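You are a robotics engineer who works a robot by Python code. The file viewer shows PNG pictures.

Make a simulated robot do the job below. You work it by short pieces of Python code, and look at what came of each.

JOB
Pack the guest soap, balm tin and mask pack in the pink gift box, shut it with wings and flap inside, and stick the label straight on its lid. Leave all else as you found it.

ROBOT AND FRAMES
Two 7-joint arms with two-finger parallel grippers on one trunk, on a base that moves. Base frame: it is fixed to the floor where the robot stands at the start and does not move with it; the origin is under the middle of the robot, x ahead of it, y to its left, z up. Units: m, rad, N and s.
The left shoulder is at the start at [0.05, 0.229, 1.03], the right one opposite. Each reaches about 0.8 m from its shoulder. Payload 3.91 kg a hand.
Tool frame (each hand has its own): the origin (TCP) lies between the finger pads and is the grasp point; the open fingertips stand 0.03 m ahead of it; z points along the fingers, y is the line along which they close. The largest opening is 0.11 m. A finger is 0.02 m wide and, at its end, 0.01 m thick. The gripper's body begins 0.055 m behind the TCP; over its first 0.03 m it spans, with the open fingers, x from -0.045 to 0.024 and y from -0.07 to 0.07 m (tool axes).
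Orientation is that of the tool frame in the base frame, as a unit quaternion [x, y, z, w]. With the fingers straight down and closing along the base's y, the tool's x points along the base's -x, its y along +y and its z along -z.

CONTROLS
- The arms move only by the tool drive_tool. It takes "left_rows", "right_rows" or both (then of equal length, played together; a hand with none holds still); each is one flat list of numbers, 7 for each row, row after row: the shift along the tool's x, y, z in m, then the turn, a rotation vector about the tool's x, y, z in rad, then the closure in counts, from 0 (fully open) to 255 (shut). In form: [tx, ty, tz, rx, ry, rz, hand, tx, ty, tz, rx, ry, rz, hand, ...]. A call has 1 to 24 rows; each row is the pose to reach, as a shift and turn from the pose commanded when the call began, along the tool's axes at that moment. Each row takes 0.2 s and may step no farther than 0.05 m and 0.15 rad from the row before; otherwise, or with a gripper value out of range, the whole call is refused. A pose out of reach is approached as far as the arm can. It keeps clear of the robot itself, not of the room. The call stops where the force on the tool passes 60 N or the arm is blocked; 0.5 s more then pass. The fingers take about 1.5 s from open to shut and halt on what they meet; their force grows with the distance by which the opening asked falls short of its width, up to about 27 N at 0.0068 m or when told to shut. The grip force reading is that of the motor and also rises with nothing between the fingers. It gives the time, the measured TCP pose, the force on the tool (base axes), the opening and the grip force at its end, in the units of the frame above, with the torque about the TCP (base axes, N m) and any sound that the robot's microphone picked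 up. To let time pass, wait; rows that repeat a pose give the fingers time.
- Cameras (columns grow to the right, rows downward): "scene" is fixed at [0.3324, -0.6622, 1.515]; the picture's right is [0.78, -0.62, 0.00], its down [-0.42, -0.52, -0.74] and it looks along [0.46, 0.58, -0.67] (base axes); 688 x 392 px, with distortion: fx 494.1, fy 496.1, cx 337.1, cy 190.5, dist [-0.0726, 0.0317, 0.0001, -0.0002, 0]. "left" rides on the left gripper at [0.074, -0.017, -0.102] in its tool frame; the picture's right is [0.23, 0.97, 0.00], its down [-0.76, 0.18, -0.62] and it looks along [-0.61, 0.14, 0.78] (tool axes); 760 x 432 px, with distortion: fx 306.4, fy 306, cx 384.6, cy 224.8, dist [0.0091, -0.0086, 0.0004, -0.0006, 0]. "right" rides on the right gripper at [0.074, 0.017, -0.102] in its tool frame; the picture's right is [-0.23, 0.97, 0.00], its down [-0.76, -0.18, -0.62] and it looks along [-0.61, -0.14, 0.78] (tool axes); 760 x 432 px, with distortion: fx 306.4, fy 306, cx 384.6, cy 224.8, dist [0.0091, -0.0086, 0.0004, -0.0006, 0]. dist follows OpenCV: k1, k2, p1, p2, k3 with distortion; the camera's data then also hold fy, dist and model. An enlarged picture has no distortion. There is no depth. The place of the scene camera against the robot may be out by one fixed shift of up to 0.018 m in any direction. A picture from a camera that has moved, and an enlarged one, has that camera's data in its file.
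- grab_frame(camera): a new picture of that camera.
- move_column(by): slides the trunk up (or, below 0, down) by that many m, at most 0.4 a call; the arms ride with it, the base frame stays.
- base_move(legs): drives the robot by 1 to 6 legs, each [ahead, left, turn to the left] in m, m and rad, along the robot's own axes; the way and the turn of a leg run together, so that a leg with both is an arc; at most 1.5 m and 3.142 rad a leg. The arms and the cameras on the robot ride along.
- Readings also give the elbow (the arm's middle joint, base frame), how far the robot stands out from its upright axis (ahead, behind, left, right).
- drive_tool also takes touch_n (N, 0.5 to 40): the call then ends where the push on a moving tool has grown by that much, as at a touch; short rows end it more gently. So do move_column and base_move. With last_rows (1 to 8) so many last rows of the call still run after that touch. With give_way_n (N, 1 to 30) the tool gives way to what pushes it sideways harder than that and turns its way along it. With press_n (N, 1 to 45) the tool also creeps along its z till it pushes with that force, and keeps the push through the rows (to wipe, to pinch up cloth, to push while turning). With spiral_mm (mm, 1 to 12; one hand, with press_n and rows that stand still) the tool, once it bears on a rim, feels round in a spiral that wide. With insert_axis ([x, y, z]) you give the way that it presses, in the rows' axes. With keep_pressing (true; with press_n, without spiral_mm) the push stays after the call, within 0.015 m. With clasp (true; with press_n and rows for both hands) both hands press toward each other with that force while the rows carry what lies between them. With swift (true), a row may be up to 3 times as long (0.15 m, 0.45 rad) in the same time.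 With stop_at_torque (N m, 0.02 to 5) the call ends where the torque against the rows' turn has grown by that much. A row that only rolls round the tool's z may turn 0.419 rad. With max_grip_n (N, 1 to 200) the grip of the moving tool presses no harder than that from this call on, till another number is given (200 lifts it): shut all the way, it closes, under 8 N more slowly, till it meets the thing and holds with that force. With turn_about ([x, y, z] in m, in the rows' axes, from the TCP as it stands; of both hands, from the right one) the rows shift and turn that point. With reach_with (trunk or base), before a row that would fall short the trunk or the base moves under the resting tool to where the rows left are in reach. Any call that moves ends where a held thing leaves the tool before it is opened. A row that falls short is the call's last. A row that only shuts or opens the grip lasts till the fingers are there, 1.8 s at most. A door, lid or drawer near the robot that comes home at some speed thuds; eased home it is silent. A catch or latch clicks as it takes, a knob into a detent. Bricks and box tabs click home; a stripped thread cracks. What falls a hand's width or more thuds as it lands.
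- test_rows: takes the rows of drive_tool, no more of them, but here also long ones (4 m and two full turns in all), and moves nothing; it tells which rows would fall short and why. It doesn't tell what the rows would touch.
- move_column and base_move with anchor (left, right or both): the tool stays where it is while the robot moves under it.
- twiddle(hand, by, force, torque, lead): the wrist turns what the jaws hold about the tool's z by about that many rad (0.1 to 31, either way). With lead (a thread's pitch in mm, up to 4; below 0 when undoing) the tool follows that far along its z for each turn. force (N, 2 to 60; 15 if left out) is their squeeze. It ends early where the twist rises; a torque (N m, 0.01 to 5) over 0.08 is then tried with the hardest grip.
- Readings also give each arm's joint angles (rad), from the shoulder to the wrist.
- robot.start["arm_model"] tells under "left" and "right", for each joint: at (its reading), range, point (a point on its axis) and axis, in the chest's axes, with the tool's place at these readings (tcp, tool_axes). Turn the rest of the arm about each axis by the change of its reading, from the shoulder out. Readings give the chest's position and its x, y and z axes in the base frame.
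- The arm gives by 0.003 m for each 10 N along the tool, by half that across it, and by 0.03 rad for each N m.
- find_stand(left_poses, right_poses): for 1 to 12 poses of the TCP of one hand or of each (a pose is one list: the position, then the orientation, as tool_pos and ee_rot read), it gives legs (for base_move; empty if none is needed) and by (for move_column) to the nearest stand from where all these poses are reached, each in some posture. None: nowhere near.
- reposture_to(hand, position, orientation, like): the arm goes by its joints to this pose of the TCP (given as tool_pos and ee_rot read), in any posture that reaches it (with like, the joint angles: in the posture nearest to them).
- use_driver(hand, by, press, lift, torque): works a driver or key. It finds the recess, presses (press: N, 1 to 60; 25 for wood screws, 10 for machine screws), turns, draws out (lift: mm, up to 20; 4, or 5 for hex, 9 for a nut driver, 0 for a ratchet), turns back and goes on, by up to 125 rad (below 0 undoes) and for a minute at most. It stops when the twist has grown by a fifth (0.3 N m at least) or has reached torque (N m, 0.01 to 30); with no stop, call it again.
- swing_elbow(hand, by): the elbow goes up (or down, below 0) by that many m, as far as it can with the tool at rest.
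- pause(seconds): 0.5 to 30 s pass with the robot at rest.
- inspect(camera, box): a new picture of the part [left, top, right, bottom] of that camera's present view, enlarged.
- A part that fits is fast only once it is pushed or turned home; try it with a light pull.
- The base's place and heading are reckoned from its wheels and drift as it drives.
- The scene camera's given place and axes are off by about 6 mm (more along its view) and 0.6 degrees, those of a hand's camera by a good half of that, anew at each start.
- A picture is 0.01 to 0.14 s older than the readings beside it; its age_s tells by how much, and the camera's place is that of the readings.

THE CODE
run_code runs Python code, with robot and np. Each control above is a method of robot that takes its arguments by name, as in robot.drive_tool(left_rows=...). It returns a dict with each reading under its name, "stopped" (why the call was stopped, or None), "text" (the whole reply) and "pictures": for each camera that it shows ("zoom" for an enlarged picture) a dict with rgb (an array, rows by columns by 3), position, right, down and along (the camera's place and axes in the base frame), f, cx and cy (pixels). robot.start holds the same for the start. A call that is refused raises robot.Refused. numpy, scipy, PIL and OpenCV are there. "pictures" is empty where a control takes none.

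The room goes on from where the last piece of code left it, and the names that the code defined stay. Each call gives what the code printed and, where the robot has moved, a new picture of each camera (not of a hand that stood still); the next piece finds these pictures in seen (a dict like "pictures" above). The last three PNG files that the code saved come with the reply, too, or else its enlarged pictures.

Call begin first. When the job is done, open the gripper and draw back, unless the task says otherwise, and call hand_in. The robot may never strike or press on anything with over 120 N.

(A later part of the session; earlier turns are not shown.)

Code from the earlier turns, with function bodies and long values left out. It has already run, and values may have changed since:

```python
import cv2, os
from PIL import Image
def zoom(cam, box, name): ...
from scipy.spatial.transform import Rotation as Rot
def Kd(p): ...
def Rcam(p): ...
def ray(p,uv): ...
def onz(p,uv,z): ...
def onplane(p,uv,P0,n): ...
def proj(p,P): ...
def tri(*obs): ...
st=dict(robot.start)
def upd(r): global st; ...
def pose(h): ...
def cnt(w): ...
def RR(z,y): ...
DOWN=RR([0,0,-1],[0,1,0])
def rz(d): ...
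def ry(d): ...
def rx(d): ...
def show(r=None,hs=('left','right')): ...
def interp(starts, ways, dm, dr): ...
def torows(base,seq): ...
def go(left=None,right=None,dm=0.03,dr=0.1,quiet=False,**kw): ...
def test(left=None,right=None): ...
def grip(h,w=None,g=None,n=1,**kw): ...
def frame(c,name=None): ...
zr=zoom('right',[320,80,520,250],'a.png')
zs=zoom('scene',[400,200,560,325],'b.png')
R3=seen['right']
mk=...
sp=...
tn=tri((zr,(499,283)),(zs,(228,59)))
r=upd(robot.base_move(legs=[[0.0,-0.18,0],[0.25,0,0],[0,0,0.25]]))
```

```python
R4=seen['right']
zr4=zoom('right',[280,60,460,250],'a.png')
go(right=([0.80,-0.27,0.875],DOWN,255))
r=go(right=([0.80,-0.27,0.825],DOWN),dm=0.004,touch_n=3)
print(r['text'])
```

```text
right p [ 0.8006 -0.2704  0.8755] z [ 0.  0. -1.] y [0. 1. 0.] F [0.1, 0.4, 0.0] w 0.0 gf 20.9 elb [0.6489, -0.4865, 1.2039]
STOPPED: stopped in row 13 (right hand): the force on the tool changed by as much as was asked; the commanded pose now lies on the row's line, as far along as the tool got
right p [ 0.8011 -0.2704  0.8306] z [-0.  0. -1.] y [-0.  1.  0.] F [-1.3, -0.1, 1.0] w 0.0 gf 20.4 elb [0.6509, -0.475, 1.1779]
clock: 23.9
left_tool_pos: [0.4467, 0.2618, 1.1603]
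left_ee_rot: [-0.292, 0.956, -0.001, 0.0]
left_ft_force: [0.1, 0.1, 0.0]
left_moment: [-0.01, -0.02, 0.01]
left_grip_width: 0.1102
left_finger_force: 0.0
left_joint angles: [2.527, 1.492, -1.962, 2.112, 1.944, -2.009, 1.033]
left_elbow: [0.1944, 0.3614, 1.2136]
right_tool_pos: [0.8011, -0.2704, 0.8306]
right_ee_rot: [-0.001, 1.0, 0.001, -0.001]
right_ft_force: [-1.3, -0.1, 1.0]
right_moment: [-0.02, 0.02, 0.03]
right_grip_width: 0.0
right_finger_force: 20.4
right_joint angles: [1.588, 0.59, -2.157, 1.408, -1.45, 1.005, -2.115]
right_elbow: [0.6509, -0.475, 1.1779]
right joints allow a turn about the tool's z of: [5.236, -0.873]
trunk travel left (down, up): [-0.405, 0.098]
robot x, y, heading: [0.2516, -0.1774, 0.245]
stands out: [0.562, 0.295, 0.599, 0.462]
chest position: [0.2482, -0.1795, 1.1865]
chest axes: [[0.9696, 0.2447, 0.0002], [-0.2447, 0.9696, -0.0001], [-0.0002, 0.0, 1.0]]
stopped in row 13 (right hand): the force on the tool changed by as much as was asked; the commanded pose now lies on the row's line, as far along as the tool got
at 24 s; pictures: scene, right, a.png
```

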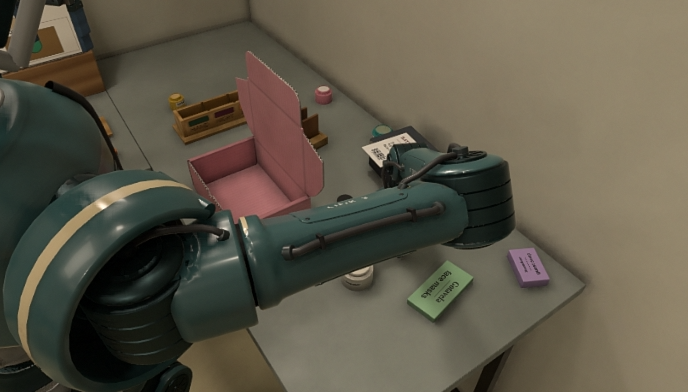

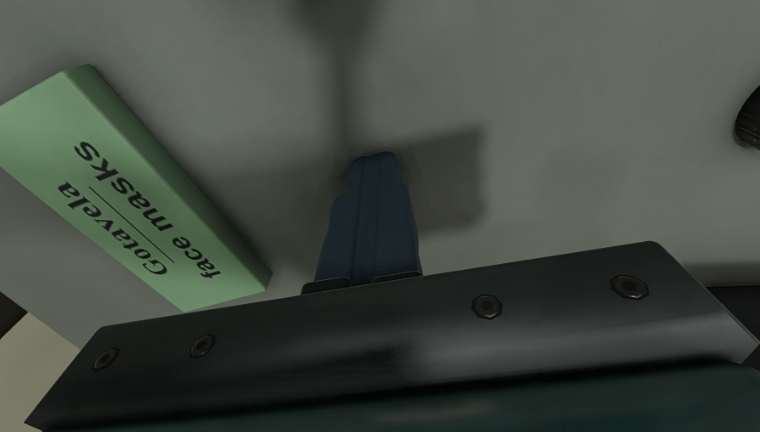

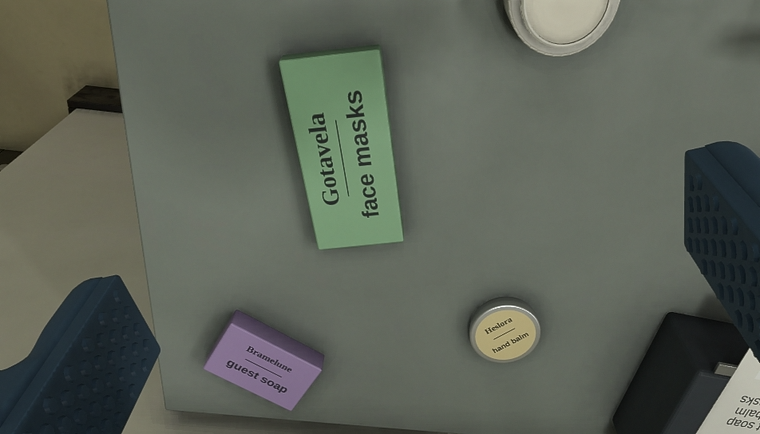

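```python
R5=seen['right']
r=go(right=([0.80,-0.27,0.828],DOWN),dm=0.001,touch_n=6)
ZT=0.80
print('mask',[onz(zr4,uv,ZT+0.015) for uv in [(279,61),(381,49),(403,241),(319,249)]])
print('soap',[onz(zr4,uv,ZT+0.02) for uv in [(232,322),(323,368),(291,410),(205,368)]])
print('tin',onz(zr4,(506,334),ZT+0.016))
print('mask corner',tri((zr4,(381,49)),(R5,(62,70))),tri((zr4,(403,241)),(R5,(267,290))),tri((zr4,(319,249)),(R5,(185,312))))
go(right=[([0.80,-0.27,0.93],DOWN),([0.88,-0.40,0.93],rz(-35)*ry(-25)*DOWN,0)])
```

```text
STOPPED: stopped in row 3 (right hand): the force on the tool changed by as much as was asked; the commanded pose now lies on the row's line, as far along as the tool got
right p [ 0.8009 -0.2705  0.8306] z [-0. -0. -1.] y [-0.  1.  0.] F [0.3, 0.1, -0.3] w 0.0 gf 20.9 elb [0.6515, -0.4785, 1.1791]
mask [array([ 0.7349, -0.4207,  0.815 ]), array([ 0.7274, -0.3621,  0.815 ]), array([ 0.8477, -0.3483,  0.815 ]), array([ 0.8548, -0.4054,  0.815 ])]
soap [array([ 0.9124, -0.4716,  0.82  ]), array([ 0.9531, -0.4081,  0.82  ]), array([ 0.996 , -0.4363,  0.82  ]), array([ 0.955 , -0.4981,  0.82  ])]
tin [ 0.9217 -0.2713  0.816 ]
mask corner (array([ 0.7258, -0.3617,  0.8206]), [0.0003, 0.0003]) (array([ 0.8456, -0.3484,  0.8187]), [0.0002, 0.0002]) (array([ 0.8523, -0.4049,  0.8195]), [0.0002, 0.0002])
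right p [ 0.8792 -0.3998  0.9297] z [ 0.35 -0.25 -0.9 ] y [ 0.57  0.82 -0.  ] F [0.7, 0.6, 0.6] w 0.11 gf 0.1 elb [0.6156, -0.5495, 1.2165]
at 28 s; pictures: scene, right
```

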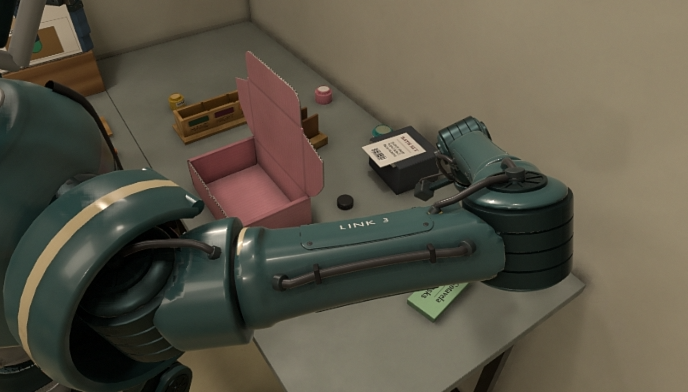

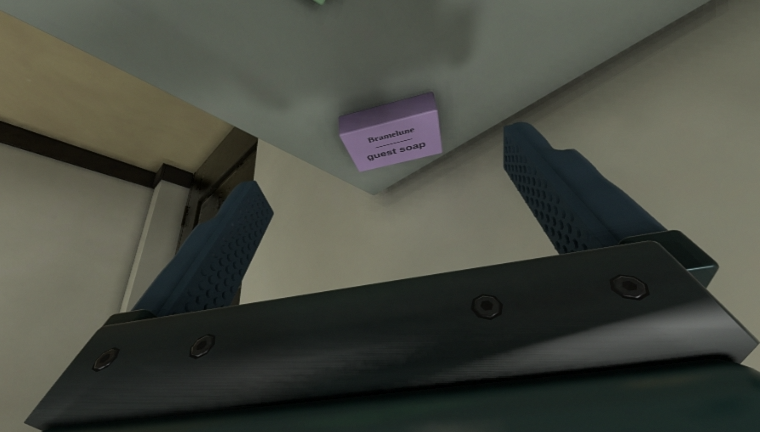

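```python
R6=seen['right']
zr6=zoom('right',[320,70,470,200],'a.png')
sp=[tri((zr4,a),(R6,b)) for a,b in [((232,322),(340,134)),((323,368),(437,109)),((291,410),(441,154)),((205,368),(360,171))]]
for x in sp: print(x)
print('bottom',tri((zr4,(236,310)),(R6,(339,117))),tri((zr4,(324,356)),(R6,(432,92))))
P=np.array([a[0] for a in sp]); print('c',P.mean(0),[ (round(np.linalg.norm(P[i]-P[(i+1)%4]),4), round(np.degrees(np.arctan2(*(P[(i+1)%4]-P[i])[1::-1])),1)) for i in range(4)])
print([onz(R6,b,0.823) for b in [(340,134),(437,109),(441,154),(360,171)]])
print('table corner',onz(R6,(374,194),0.8),onz(R6,(700,2),0.8))
```

```text
(array([ 0.9161, -0.4739,  0.8107]), [0.0021, 0.0021])
(array([ 0.9663, -0.4112,  0.8012]), [0.0011, 0.0011])
(array([ 1.0048, -0.4388,  0.8092]), [0.0005, 0.0005])
(array([ 0.9587, -0.5007,  0.8123]), [0.0018, 0.0018])
bottom (array([ 0.9169, -0.4746,  0.7918]), [0.0029, 0.0029]) (array([ 0.9691, -0.4128,  0.7793]), [0.0023, 0.0023])
c [ 0.9615 -0.4561  0.8084] [(np.float64(0.0809), np.float64(51.3)), (np.float64(0.048), np.float64(-35.7)), (np.float64(0.0773), np.float64(-126.6)), (np.float64(0.0503), np.float64(147.8))]
[array([ 0.9057, -0.4625,  0.823 ]), array([ 0.9456, -0.4009,  0.823 ]), array([ 0.9884, -0.43  ,  0.823 ]), array([ 0.9468, -0.4893,  0.823 ])]
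table corner [ 1.008  -0.5369  0.8   ] [ 1.0304 -0.2518  0.8   ]
at 28 s; pictures: a.png
```

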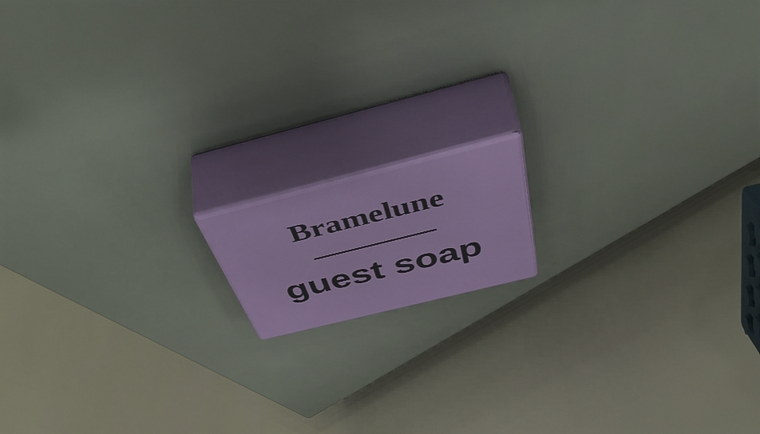

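```python
calR=[]
T=np.array([0.918,-0.271,0.818])
def viewpose(T,yaw,tilt,roll,d,ox,oy):
    R=rz(yaw)*ry(-tilt)*rx(roll)*DOWN
    return T-R.apply([ox,oy,d]),R
views=[(0,10,0,0.13,0.0,0.0),(0,0,0,0.13,-0.06,0.0),(-30,10,0,0.16,0.02,-0.03),(30,10,0,0.14,0.0,0.02),(50,0,0,0.2,-0.08,0.0),(10,25,0,0.22,0.04,0.08),(0,20,0,0.2,0.03,-0.08),(-20,25,0,0.09,0.0,0.0),(0,5,-15,0.25,-0.1,0.0)]
for v in views:
    p,R=viewpose(T,*v); print(v,p)
test(right=[viewpose(T,*v) for v in views])
```

```text
(0, 10, 0, 0.13, 0.0, 0.0) [ 0.8954 -0.271   0.946 ]
(0, 0, 0, 0.13, -0.06, 0.0) [ 0.858 -0.271  0.948]
(-30, 10, 0, 0.16, 0.02, -0.03) [ 0.926 -0.241  0.979]
(30, 10, 0, 0.14, 0.0, 0.02) [ 0.9069 -0.3005  0.9559]
(50, 0, 0, 0.2, -0.08, 0.0) [ 0.8666 -0.3323  1.018 ]
(10, 25, 0, 0.22, 0.04, 0.08) [ 0.876  -0.3596  1.0343]
(0, 20, 0, 0.2, 0.03, -0.08) [ 0.8778 -0.191   1.0162]
(-20, 25, 0, 0.09, 0.0, 0.0) [ 0.8823 -0.258   0.8996]
(0, 5, -15, 0.25, -0.1, 0.0) [ 0.7973 -0.2063  1.0498]
right hand would fall short: row 5, 6 (row 5: joint 7 at its end (1 is at the shoulder); short by 0.06 m and 0.297 rad; another posture of the arm reaches the last pose; with reach_with the robot looks for a place from which the rows are in reach)
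at 28 s; pictures: scene
```

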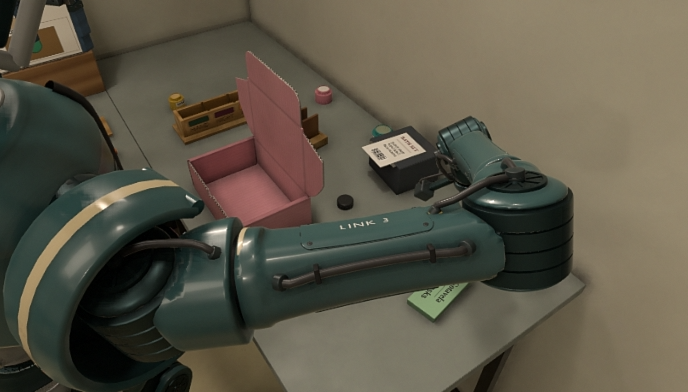

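```python
views=[(-20,25,0,0.09,0.0,0.0),(0,10,0,0.13,0.0,0.0),(0,0,0,0.13,-0.06,0.0),(20,10,0,0.14,0.0,0.02),(-40,10,0,0.18,0.0,0.0),(-10,25,0,0.22,0.04,0.09),(0,20,0,0.2,0.03,-0.06),(0,0,10,0.22,-0.10,0.0)]
def yellowblob(p,guess,rad=45):
    im=p['rgb'];hsv=cv2.cvtColor(im,cv2.COLOR_RGB2HSV)
    m=((hsv[...,0]>12)&(hsv[...,0]<35)&(hsv[...,1]>65)&(hsv[...,2]>80)).astype(np.uint8)
    mm=np.zeros_like(m);cv2.circle(mm,(int(guess[0]),int(guess[1])),rad,1,-1);m*=mm
    m=cv2.morphologyEx(m,cv2.MORPH_CLOSE,np.ones((3,3),np.uint8))
    cs,_=cv2.findContours(m,cv2.RETR_EXTERNAL,cv2.CHAIN_APPROX_NONE)
    c=max(cs,key=cv2.contourArea); return c[:,0,:].astype(float)
tiles=[]
for v in views:
    go(right=viewpose(T,*v),quiet=True)
    upd(robot.pause(seconds=0.5))
    p=frame('right'); calR.append(p)
    u=proj(p,T)[0]; print(u)
    im=np.pad(p['rgb'],((60,60),(60,60),(0,0)))
    tiles.append(cv2.resize(im[int(u[1]):int(u[1])+120,int(u[0]):int(u[0])+120],(240,240),interpolation=cv2.INTER_CUBIC))
Image.fromarray(np.vstack([np.hstack(tiles[:4]),np.hstack(tiles[4:])])).save('a.png')
show()
```

```text
[383.4    133.3051]
[384.3515 110.9689]
[399.4972 177.5334]
[408.7117  96.7143]
[383.7855  91.5248]
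[475.0385   4.8613]
[309.8823  65.7441]
[401.1264 172.0832]
left p [0.4488 0.2626 1.1581] z [ 0. -0. -1.] y [-0.56  0.83 -0.  ] F [0.9, 0.5, 0.0] w 0.1102 gf 0.0 elb [0.1976, 0.3595, 1.2123]
right p [ 0.8167 -0.3072  1.034 ] z [-0.    0.18 -0.98] y [-0.    0.98  0.18] F [0.2, -0.4, 0.3] w 0.11 gf 0.1 elb [0.6098, -0.5571, 1.2387]
at 44 s; pictures: scene, right, a.png
```

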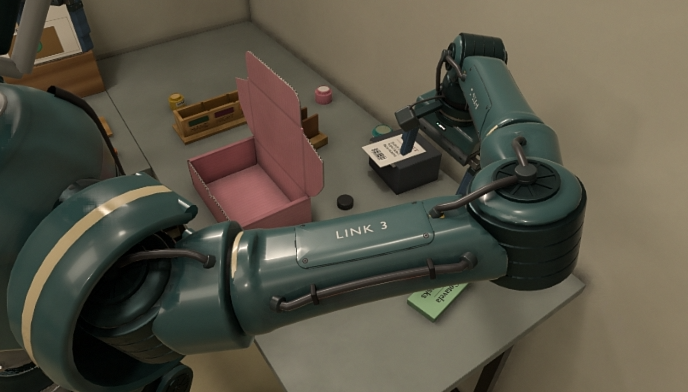

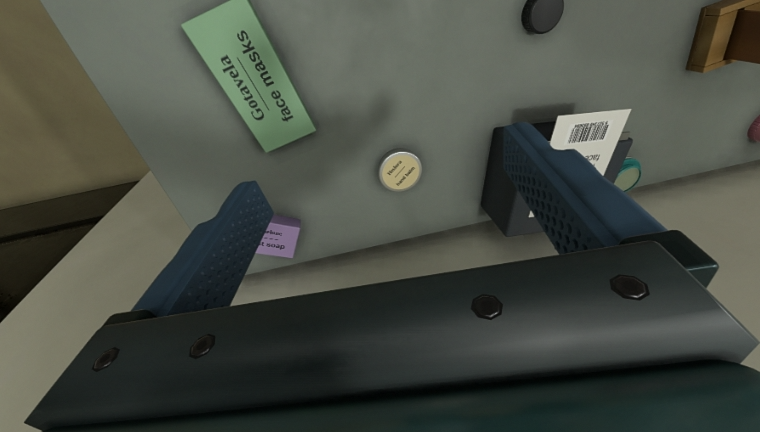

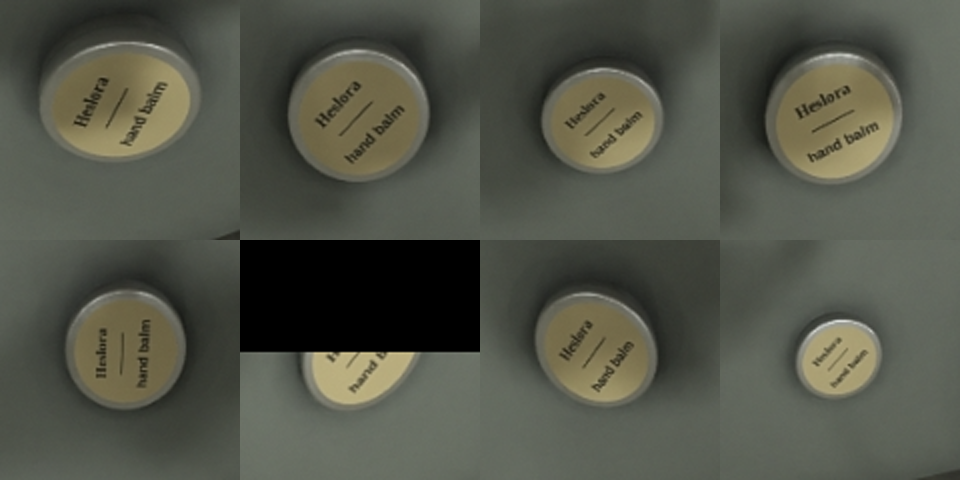

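```python
from scipy.optimize import least_squares
def corr(p,x):
    R=Rcam(p); q=dict(p); R2=R@Rot.from_rotvec(x[3:6]).as_matrix()
    q['position']=np.array(p['position'])+R@x[:3]; q['right'],q['down'],q['along']=R2.T; return q
def onzN(p,uvs,z):
    K,d=Kd(p); x=cv2.undistortPoints(np.array(uvs,float).reshape(-1,1,2),K,d)[:,0]
    v=np.c_[x,np.ones(len(x))]@Rcam(p).T; o=np.array(p['position']); return o+v*((z-o[2])/v[:,2])[:,None]
obs=[]
for p in [c for i,c in enumerate(calR) if i!=5]+[R4]:
    c=yellowblob(p,proj(p,T)[0]); hull=cv2.convexHull(c.astype(np.float32))[:,0]
    (cx,cy),(a,b),an=cv2.fitEllipse(hull); t=np.linspace(0,2*np.pi,12,endpoint=False);an=np.radians(an)
    a+=0.6;b+=0.6
    pts=np.c_[cx+a/2*np.cos(t)*np.cos(an)-b/2*np.sin(t)*np.sin(an),cy+a/2*np.cos(t)*np.sin(an)+b/2*np.sin(t)*np.cos(an)]
    obs.append((p,pts)); P=onzN(p,pts,0.818); print(P.mean(0),np.linalg.norm(P-P.mean(0),axis=1).mean())
def res(x):
    out=[]
    for p,pts in obs:
        P=onzN(corr(p,x),pts,x[8]); out+=list((np.linalg.norm(P[:,:2]-x[6:8],axis=1)-x[9])/0.0012)
    return np.r_[out,x[:3]/0.0035,x[3:6]/0.006]
s=least_squares(res,np.r_[np.zeros(6),T,0.02]); print(s.x, np.sqrt(np.mean(s.fun[:-6]**2))*0.0012, np.sqrt(np.diag(np.linalg.inv(s.jac.T@s.jac))))
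```

```text
[ 0.9125 -0.2679  0.818 ] 0.021895076423715784
[ 0.9167 -0.2718  0.818 ] 0.02213827892521456
[ 0.9186 -0.271   0.818 ] 0.0223657850764192
[ 0.9185 -0.2742  0.818 ] 0.022195619189941757
[ 0.9168 -0.2671  0.818 ] 0.022180517515415634
[ 0.9137 -0.2719  0.818 ] 0.021923875275725754
[ 0.9177 -0.2718  0.818 ] 0.021328446358895203
[ 0.9207 -0.2728  0.818 ] 0.020880632321847187
[ 0.004  -0.0009  0.0092  0.0002  0.0006 -0.0003  0.9233 -0.2687  0.8132  0.0218] 0.0007432845499462474 [0.0009 0.0013 0.001  0.0019 0.0019 0.0033 0.0006 0.0006 0.0014 0.0002]
at 44 s; pictures: none, as the robot has not moved
```

```python
xR=s.x[:6].copy()
p=calR[-1]; tp,tR=pose('right')
pts=[[sx*0.01,sy*0.055,z] for sy in(1,-1) for sx in (1,-1) for z in (0.03,0.0)]
W=tp+tR.apply(pts)
im=cv2.resize(p['rgb'],None,fx=3,fy=3,interpolation=cv2.INTER_CUBIC)
im=np.clip(im*1.6,0,255).astype(np.uint8)
for q,col in ((p,(255,0,0)),(corr(p,xR),(0,255,0))):
    for u in proj(q,W): cv2.circle(im,(int(u[0]*3+1),int(u[1]*3+1)),3,col,-1)
Image.fromarray(im[300:960,450:2000]).save('a.png')
```

```text
at 44 s; pictures: a.png
```

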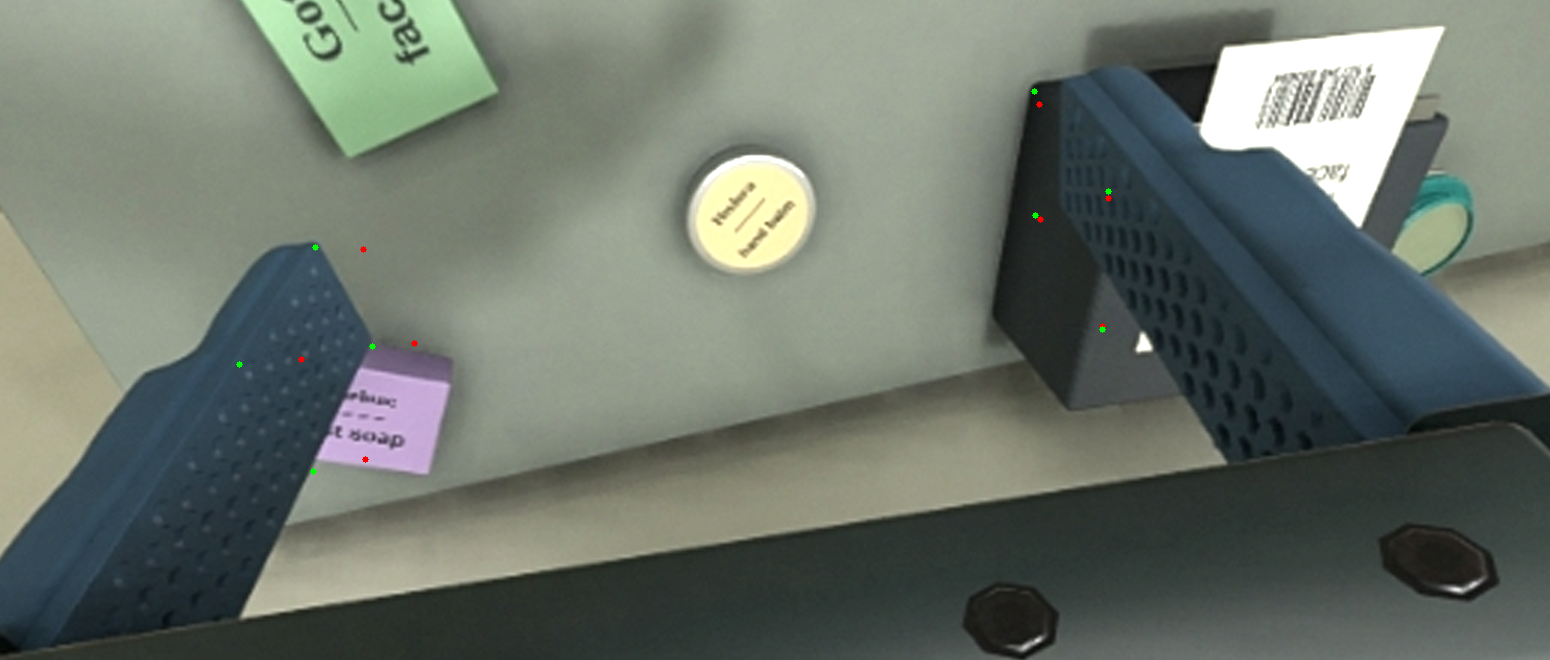

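```python
pl=frame('left'); pr=frame('right')
def crop(p,box,s=6,gain=1.0,step=10):
    l,t,r_,b=box; im=cv2.resize(p['rgb'][t:b,l:r_],None,fx=s,fy=s,interpolation=cv2.INTER_CUBIC)
    im=np.clip(255*(im/255.)**(1/gain),0,255).astype(np.uint8); return im
a=np.hstack([crop(pr,(230,165,300,235),6,1.6),crop(pr,(480,110,550,180),6,1.6)])
b=np.hstack([crop(pl,(225,125,295,195),6,1.6),crop(pl,(465,170,535,240),6,1.6)])
Image.fromarray(np.vstack([a,b])).save('a.png')
Image.fromarray(crop(R5,(320,135,420,215),6,1.6)).save('b.png')
```

```text
at 44 s; pictures: a.png, b.png
```

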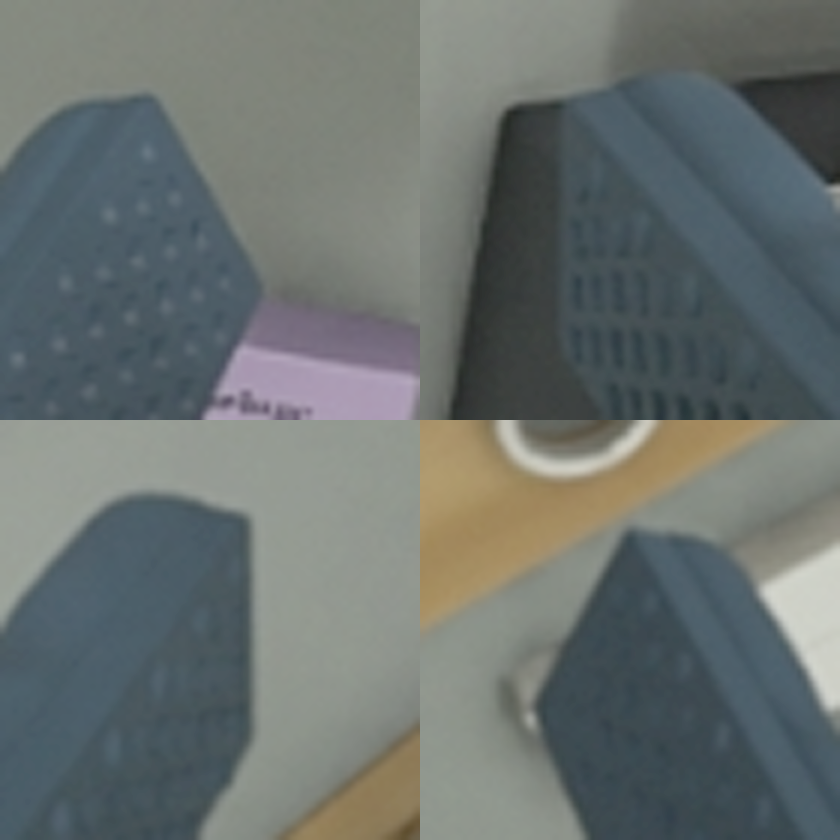

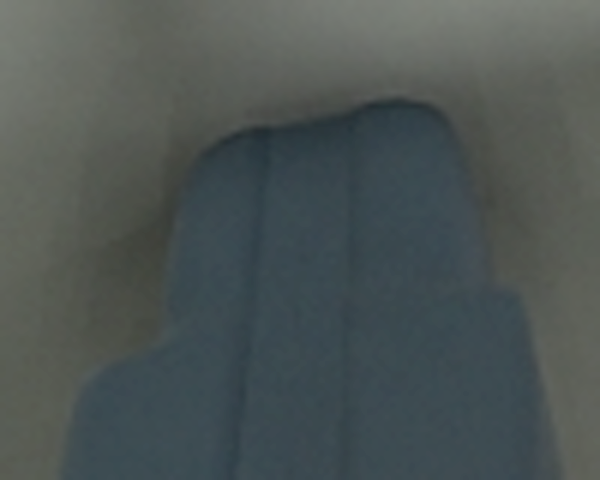

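```python
fp=np.array([[0.01,-0.055,0.03],[-0.01,-0.055,0.03],[0.01,0.055,0.03],[-0.01,0.055,0.03]])
uR=np.array([(254.8,180),(273.5,212.8),(503.3,125.8),(503,167.8)]); uL=np.array([(266,140),(266.8,177.8),(499.7,187.2),(483.8,217.8)])
tp,tR=pose('right'); WR=tp+tR.apply(np.r_[fp,[[0.01,0,0.03]]]); uR=np.r_[uR,[(370.8,154.7)]]
tp,tR=pose('left'); WL=tp+tR.apply(fp)
def res2(x): return np.r_[res(x),((proj(corr(pr,x),WR)-uR)/1.0).ravel()]
s=least_squares(res2,s.x); xR=s.x[:6].copy(); print(s.x,s.fun[-10:],np.sqrt(np.mean(s.fun[:-16]**2))*0.0012)
sL=least_squares(lambda x:np.r_[((proj(corr(pl,x),WL)-uL)/1.0).ravel(),x[:3]/0.005,x[3:]/0.005],np.zeros(6)); xL=sL.x; print(xL,sL.fun[:8])
CR=lambda p:corr(p,xR); CL=lambda p:corr(p,xL)
sp=[tri((CR(zr4),a),(CR(R6),b)) for a,b in [((232,322),(340,134)),((323,368),(437,109)),((291,410),(441,154)),((205,368),(360,171))]]
for x in sp: print(x)
print('bottom',onz(CR(zr6),(192,156),.8),onz(CR(zr6),(508,72),.8))
for h in (0.818,0.821,0.824): print(h,[onz(CR(zr6),b,h) for b in [(195,215),(521,131),(537,275),(262,339)]])
print('mask corner',tri((CR(zr4),(381,49)),(CR(R5),(62,70))),tri((CR(zr4),(403,241)),(CR(R5),(267,290))),tri((CR(zr4),(319,249)),(CR(R5),(185,312))))
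print('table corner',onz(CR(R6),(374,194),0.8),onz(CR(zr4),(166,409),0.8))
```

```text
[ 0.002  -0.0002  0.0128  0.0004  0.0022  0.0021  0.9241 -0.2704  0.8142  0.0215] [ 0.3055 -0.1411  1.1458  1.1966 -1.6528 -0.1387 -1.4958  0.5976  0.5326 -0.3228] 0.0008839038185495697
[-0.0007 -0.0021  0.0055 -0.0008 -0.0014  0.0043] [ 0.3512 -1.0153  0.1468  0.4671  0.3488 -0.2744 -0.9806  0.963 ]
(array([ 0.9124, -0.4647,  0.8214]), [0.0006, 0.0006])
(array([ 0.9466, -0.4021,  0.8277]), [0.0, 0.0])
(array([ 0.9868, -0.4291,  0.828 ]), [0.0003, 0.0003])
(array([ 0.9521, -0.4898,  0.8227]), [0.0, 0.0])
bottom [ 0.9152 -0.4684  0.8   ] [ 0.9558 -0.4065  0.8   ]
0.818 [array([ 0.9153, -0.4684,  0.818 ]), array([ 0.9556, -0.4067,  0.818 ]), array([ 0.9969, -0.4337,  0.818 ]), array([ 0.9566, -0.4954,  0.818 ])]
0.821 [array([ 0.9134, -0.4659,  0.821 ]), array([ 0.9529, -0.4053,  0.821 ]), array([ 0.9935, -0.4318,  0.821 ]), array([ 0.9539, -0.4924,  0.821 ])]
0.824 [array([ 0.9114, -0.4634,  0.824 ]), array([ 0.9503, -0.4039,  0.824 ]), array([ 0.9901, -0.4299,  0.824 ]), array([ 0.9512, -0.4894,  0.824 ])]
mask corner (array([ 0.7333, -0.3584,  0.8127]), [0.0003, 0.0003]) (array([ 0.8511, -0.3453,  0.8113]), [0.0007, 0.0007]) (array([ 0.8582, -0.4013,  0.8112]), [0.0005, 0.0005])
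table corner [ 1.0119 -0.5363  0.8   ] [ 1.0124 -0.5367  0.8   ]
at 44 s; pictures: none, as the robot has not moved
```

```python
def graspPose(c,yaw,tilt,clear=0.0025,zc=0.809):
    R=rz(yaw)*ry(-tilt)*DOWN; t=np.radians(tilt)
    z=ZT+clear+0.03*np.cos(t)+0.01*abs(np.sin(t)); a=R.apply([0,0,1])
    s_=(zc-z)/a[2]; p=np.array([c[0],c[1],zc])-a*s_; return p,R
gp,gR=graspPose((0.955,-0.450),-33.2,25); print(gp)
a=gR.apply([0,0,1])
go(right=[(gp-a*0.10,gR,cnt(0.10)),(gp-a*0.03,gR)])
go(right=(gp,gR),dm=0.005,touch_n=5)
```

```text
[ 0.9453 -0.4436  0.8339]
right p [ 0.9338 -0.4394  0.8627] z [ 0.35 -0.24 -0.91] y [ 0.55  0.84 -0.  ] F [0.1, 0.7, -0.8] w 0.1 gf 0.0 elb [0.6321, -0.5261, 1.172]
STOPPED: stopped in row 5 (right hand): the force on the tool changed by as much as was asked; the commanded pose now lies on the row's line, as far along as the tool got
right p [ 0.9399 -0.4409  0.8503] z [ 0.36 -0.23 -0.9 ] y [0.55 0.84 0.  ] F [0.4, 0.2, 2.2] w 0.1 gf 0.0 elb [0.6353, -0.5213, 1.1633]
at 49 s; pictures: scene, right
```

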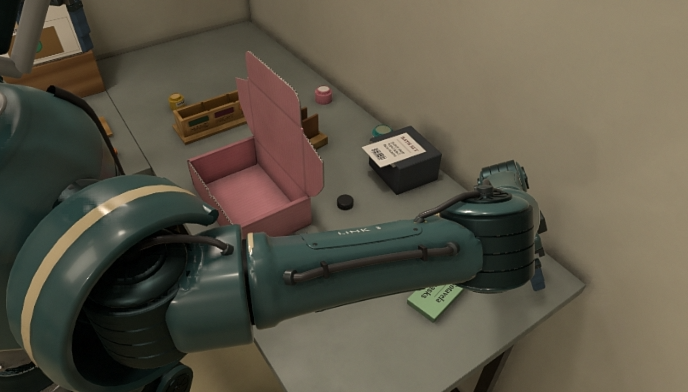

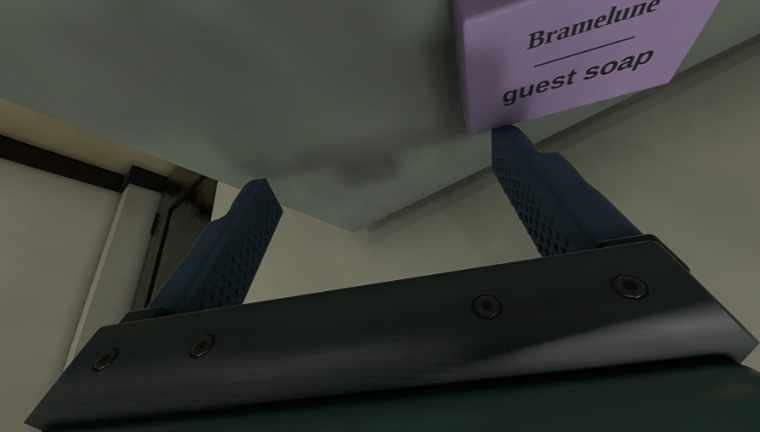

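```python
R7=CR(seen['right'])
print('table corner',onz(R7,(355,231),0.8)); print('soap',[onz(R7,u,0.819) for u in [(463,22),(471,134),(670,82)]])
go(right=(gp-a*0.11,gR),dm=0.015)
print(st['robot x, y, heading'])
```

```text
table corner [ 1.0128 -0.535   0.8   ]
soap [array([ 0.926 , -0.3863,  0.819 ]), array([ 0.9682, -0.4086,  0.819 ]), array([ 1.004, -0.345,  0.819])]
right p [ 0.9073 -0.4167  0.9341] z [ 0.35 -0.23 -0.91] y [ 0.55  0.84 -0.  ] F [0.0, 0.8, -0.5] w 0.1 gf 0.0 elb [0.6169, -0.549, 1.2086]
[0.2516, -0.1774, 0.245]
at 50 s; pictures: scene, right
```

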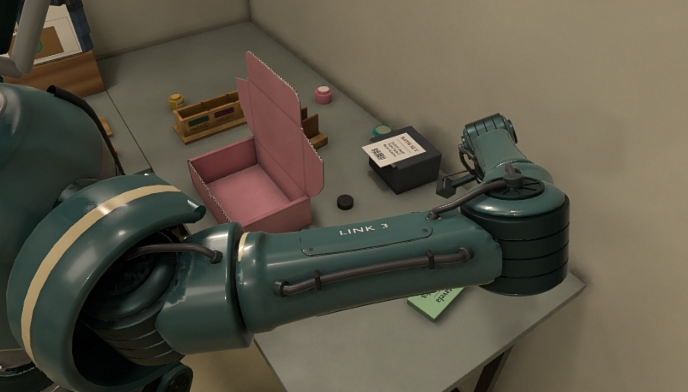

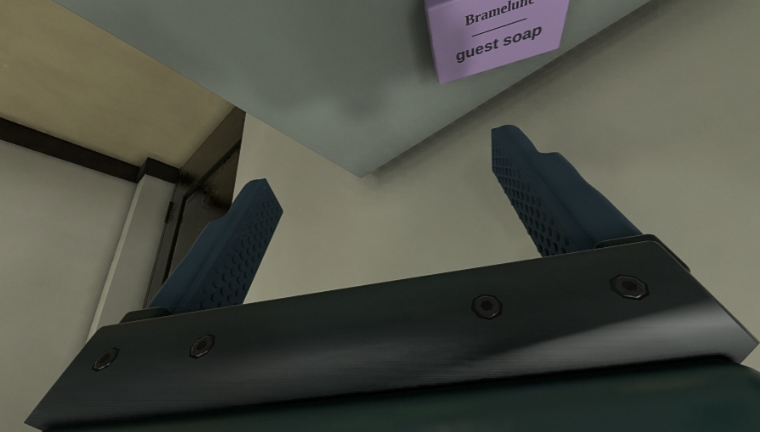

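```python
R8=CR(seen['right'])
print('soap',[onz(R8,u,0.819) for u in [(428,8),(440,84),(558,47)]])
go(right=([0.85,-0.36,0.96],rz(-20)*ry(-10)*DOWN))
```

```text
soap [array([ 0.925 , -0.3858,  0.819 ]), array([ 0.968 , -0.4092,  0.819 ]), array([ 1.0026, -0.3453,  0.819 ])]
right p [ 0.8485 -0.3616  0.9605] z [ 0.16 -0.06 -0.98] y [ 0.35  0.94 -0.  ] F [0.5, -1.1, 0.4] w 0.1 gf 0.0 elb [0.6115, -0.5573, 1.2255]
at 52 s; pictures: scene, right
```

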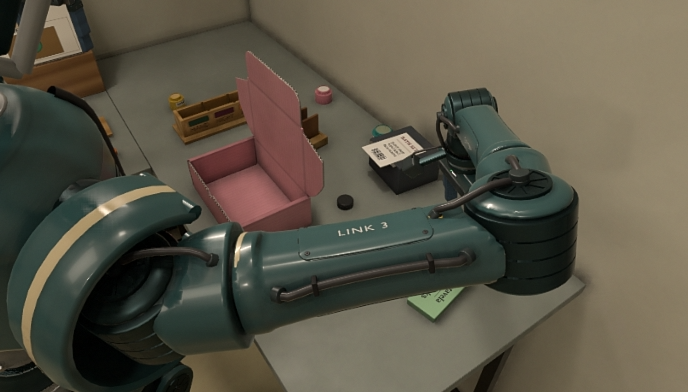

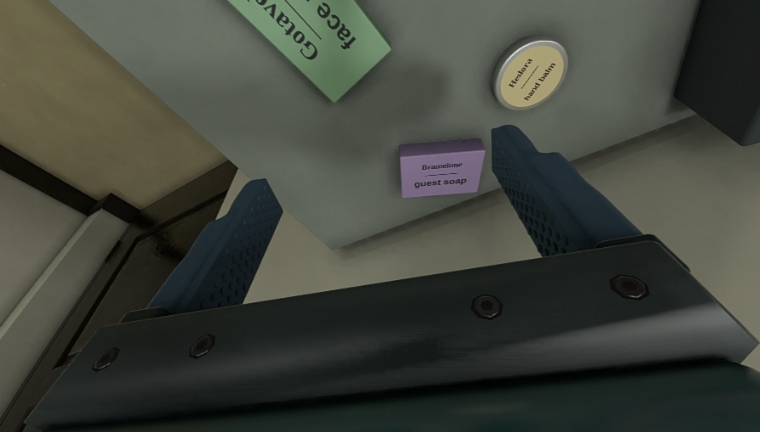

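```python
R9=CR(seen['right'])
P=np.array([onz(R9,u,0.819) for u in [(400,156),(485,149),(478,191),(402,197)]]); print(P,P.mean(0))
print('tin',onz(R9,(531,77),0.814),'mask',onz(R9,(333,102),0.812),onz(R9,(391,49),0.812))
gp,gR=graspPose((0.964,-0.366),-28.5,25); a=gR.apply([0,0,1])
go(right=[(gp-a*0.10,gR,cnt(0.10)),(gp-a*0.035,gR)])
```

```text
[[ 0.9256 -0.3851  0.819 ]
 [ 0.9615 -0.321   0.819 ]
 [ 1.0051 -0.3434  0.819 ]
 [ 0.9685 -0.4087  0.819 ]] [ 0.9652 -0.3645  0.819 ]
tin [ 0.9243 -0.2715  0.814 ] mask [ 0.858  -0.4039  0.812 ] [ 0.8515 -0.3471  0.812 ]
right p [ 0.9409 -0.3518  0.8642] z [ 0.37 -0.2  -0.91] y [ 0.48  0.88 -0.  ] F [0.2, -0.2, -0.9] w 0.1 gf 0.0 elb [0.653, -0.4773, 1.1657]
at 53 s; pictures: scene, right
```

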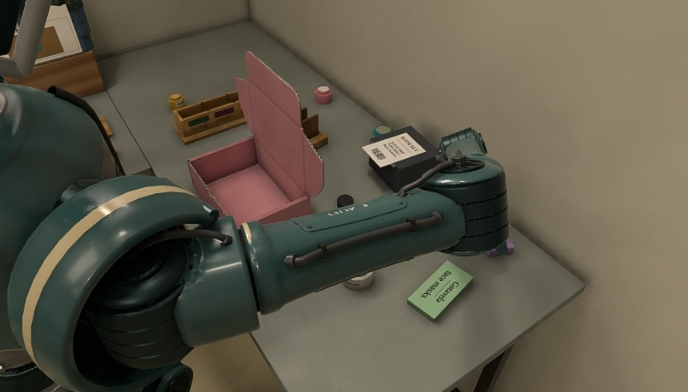

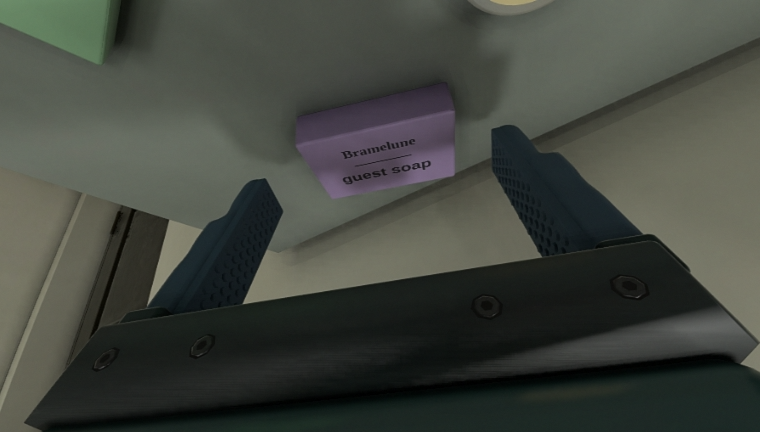

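```python
r=go(right=(gp,gR),dm=0.005,touch_n=5)
if not r['stopped']:
    grip('right',g=255,max_grip_n=15)
    p0,_=pose('right')
    go(right=[(p0+[0,0,0.03],gR),(p0+[-0.06,0.0,0.12],gR)],dm=0.015)
```

```text
right p [ 0.9536 -0.3628  0.8357] z [ 0.37 -0.21 -0.9 ] y [ 0.48  0.88 -0.  ] F [0.9, 0.2, -0.6] w 0.1 gf 0.0 elb [0.6533, -0.4647, 1.143]
right p [ 0.9537 -0.3626  0.8358] z [ 0.37 -0.21 -0.9 ] y [ 0.48  0.88 -0.  ] F [1.1, -0.4, 0.7] w 0.0747 gf 12.6 elb [0.6533, -0.4647, 1.143]
right p [ 0.8953 -0.3619  0.9555] z [ 0.37 -0.2  -0.91] y [0.48 0.88 0.01] F [-0.7, 0.2, -0.2] w 0.0746 gf 16.0 elb [0.6241, -0.5323, 1.2218]
at 59 s; pictures: scene, right
```

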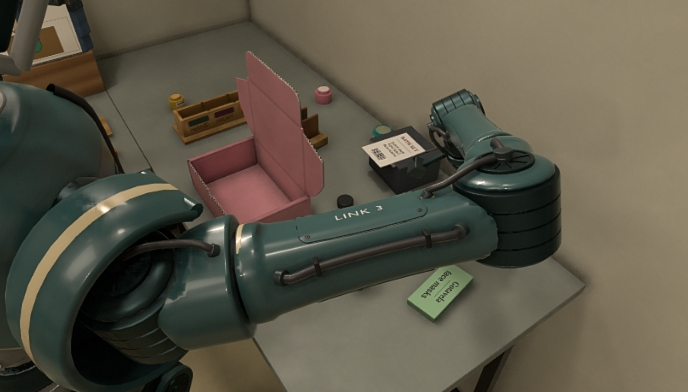

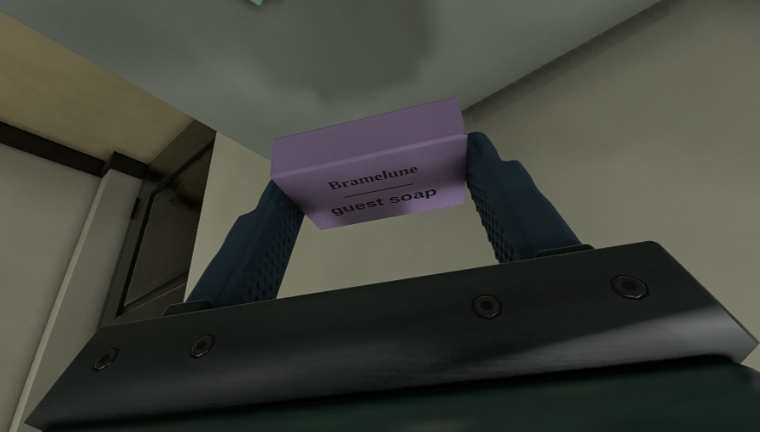

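```python
bR=rz(-4.7)*ry(-25)*DOWN
w=[([0.62,-0.32,0.98],rz(-10)*ry(-20)*DOWN),([0.58,-0.15,0.99],rz(-4.7)*ry(-15)*DOWN),([0.58,0.0,0.99],rz(-4.7)*ry(-10)*DOWN)]
test(right=w+[([0.68,-0.01,0.838],bR),([0.63,0.07,0.838],bR)])
```

```text
right hand would fall short: row 1 (row 1: joint 4 at its end (1 is at the shoulder); short by 0.009 m and 0.017 rad; another posture of the arm reaches the last pose; with reach_with the robot looks for a place from which the rows are in reach)
at 59 s; pictures: scene
```

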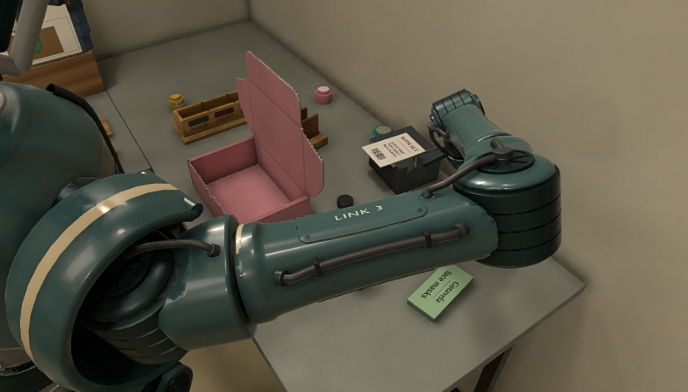

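```python
w=[([0.66,-0.27,0.97],rz(-10)*ry(-15)*DOWN),([0.60,-0.15,0.98],rz(-4.7)*ry(-12)*DOWN),([0.58,0.02,1.0],rz(-4.7)*ry(-10)*DOWN)]
r=test(right=w)
if 'every row' in r['text']: go(right=w,dm=0.025)
```

```text
every row is in reach
right p [0.5772 0.0185 0.9991] z [ 0.17 -0.02 -0.98] y [ 0.08  1.   -0.  ] F [-0.2, -0.7, -1.3] w 0.0746 gf 15.7 elb [0.6262, -0.2594, 1.2483]
at 65 s; pictures: scene, right
```

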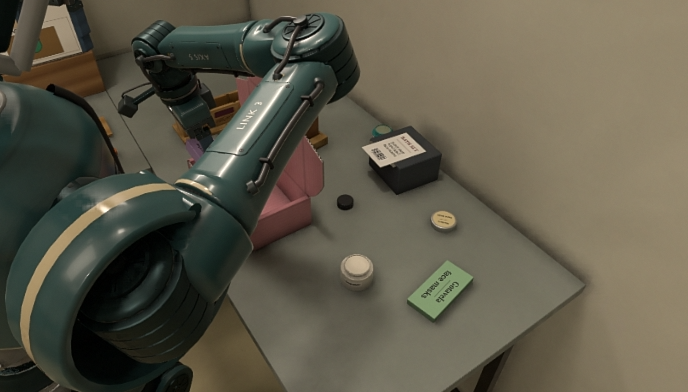

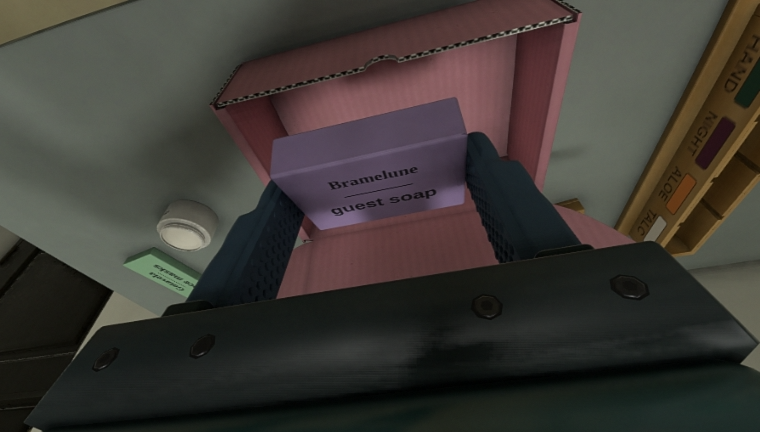

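```python
Ra=CR(seen['right']); La=CL(frame('left','a.png'))
print('FRb',onz(Ra,(243,62),0.8))
for h in (0.868,0.872,0.876):
    print(h,'FRt',onz(Ra,(212,105),h),'FLt',onz(Ra,(581,12),h),'hingeR',onz(Ra,(307,241),h))
zl=CL(zoom('left',[0,0,280,230],'b.png'))
```

```text
FRb [ 0.5646 -0.0894  0.8   ]
0.868 FRt [ 0.5661 -0.0948  0.868 ] FLt [0.5868 0.1473 0.868 ] hingeR [ 0.724  -0.1057  0.868 ]
0.872 FRt [ 0.5649 -0.0922  0.872 ] FLt [0.5851 0.1453 0.872 ] hingeR [ 0.7197 -0.1029  0.872 ]
0.876 FRt [ 0.5636 -0.0896  0.876 ] FLt [0.5835 0.1433 0.876 ] hingeR [ 0.7155 -0.1001  0.876 ]
at 65 s; pictures: a.png, b.png
```

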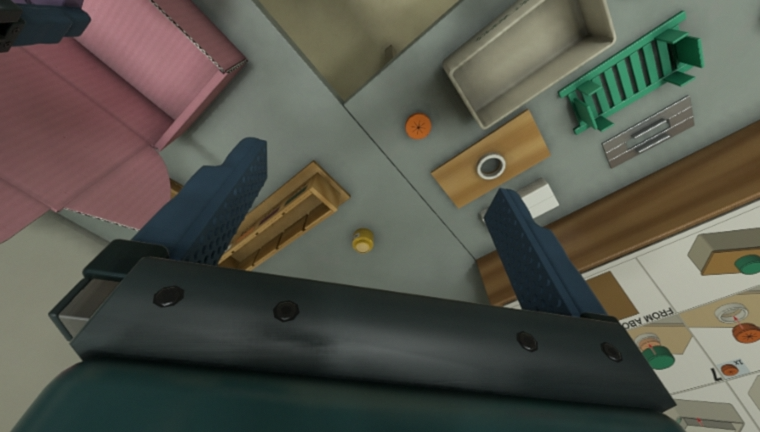

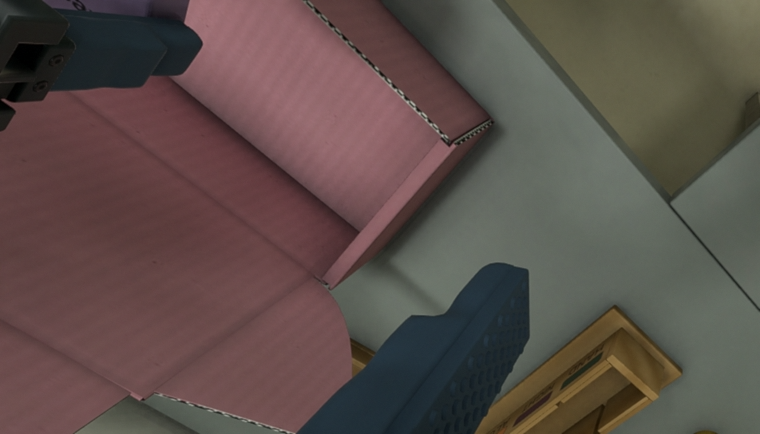

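```python
BO=np.array([0.5743,0.027,0.0]); BY=-4.8
def B(u,v,z): return BO+rz(BY).apply([u,v,0])+[0,0,z]
def Binv(P): return rz(BY).inv().apply(np.array(P)-BO)
def BR(tilt=0,yaw=0,roll=0): return rz(BY+yaw)*ry(-tilt)*rx(roll)*DOWN
# soap centre in tool frame
sc=gR.inv().apply(np.array([0.9652,-0.3645,0.8095])-np.array([0.9537,-0.3626,0.8358])); print(sc)
sc[1]=0
Rp=BR(20); pp=B(0.115,0.037,0.8145)-Rp.apply(sc); print(pp,Binv(pp))
go(right=[(pp+[-0.02,0,0.12],Rp),(pp+[0,0,0.06],Rp)],dm=0.015)
```

```text
[0.0011 0.0038 0.0285]
[0.6833 0.055  0.8417] [0.1063 0.037  0.8417]
right p [0.6837 0.0554 0.8999] z [ 0.34 -0.03 -0.94] y [ 0.08  1.   -0.  ] F [0.0, 0.1, -0.2] w 0.0746 gf 15.5 elb [0.6136, -0.2203, 1.1858]
at 67 s; pictures: scene, right
```

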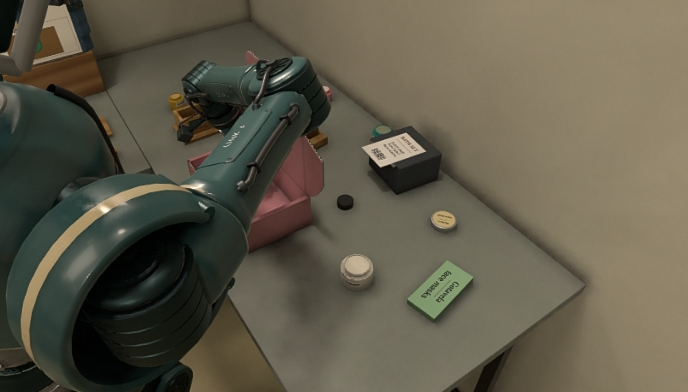

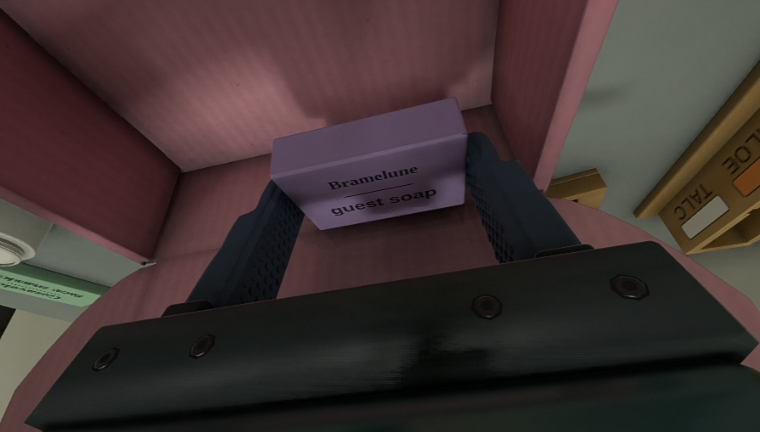

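```python
Rb=CR(seen['right'])
c1=Binv(onz(Rb,(180,172),0.803));c2=Binv(onz(Rb,(491,104),0.803));print(c1,c2)
if min(c1[0],c2[0])>0.144:
    r=go(right=(pp+[0,0,-0.006],Rp),dm=0.004,touch_n=3)
```

```text
[ 0.149  -0.1132  0.803 ] [0.1512 0.1067 0.803 ]
STOPPED: stopped in row 17 (right hand): the force on the tool changed by as much as was asked; the commanded pose now lies on the row's line, as far along as the tool got
right p [0.6825 0.056  0.8423] z [ 0.34 -0.03 -0.94] y [0.09 1.   0.  ] F [-0.5, 0.7, 1.0] w 0.0746 gf 15.8 elb [0.6049, -0.2161, 1.1452]
at 71 s; pictures: scene, right
```

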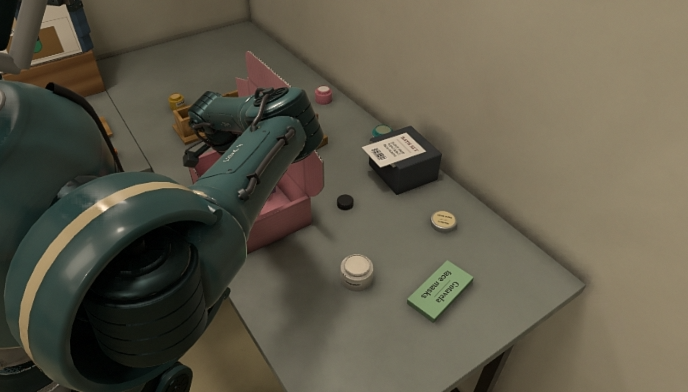

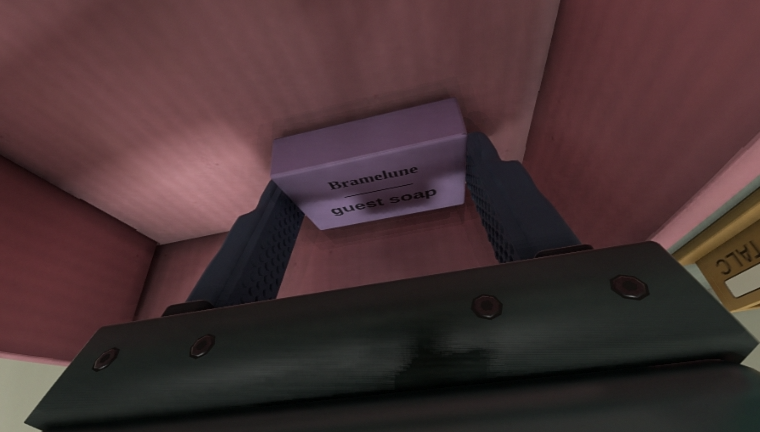

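```python
grip('right',w=0.084)
p0,_=pose('right')
go(right=[(p0+[-0.005,0,0.03],Rp),(p0+[-0.04,0,0.12],Rp),([0.60,0.02,0.99],BR(10))],dm=0.02)
Rc=CR(frame('right','a.png'))
w=[([0.60,-0.15,0.98],BR(12)),([0.66,-0.27,0.97],rz(-10)*ry(-15)*DOWN),([0.85,-0.28,0.95],rz(-5)*ry(-15)*DOWN,cnt(0.075))]
go(right=w,dm=0.03)
```

```text
right p [0.6826 0.0559 0.8422] z [ 0.34 -0.03 -0.94] y [0.09 1.   0.  ] F [-0.6, 0.2, -0.2] w 0.0843 gf 0.0 elb [0.6049, -0.2161, 1.1452]
right p [0.6008 0.0177 0.9892] z [ 0.18 -0.01 -0.98] y [0.08 1.   0.  ] F [-0.3, -0.9, -0.8] w 0.0843 gf 0.0 elb [0.6369, -0.2667, 1.2321]
right p [ 0.8508 -0.2785  0.9511] z [ 0.26 -0.03 -0.97] y [ 0.09  1.   -0.  ] F [0.4, 0.4, -0.3] w 0.0753 gf 0.0 elb [0.6336, -0.5111, 1.2194]
at 79 s; pictures: scene, right, a.png
```

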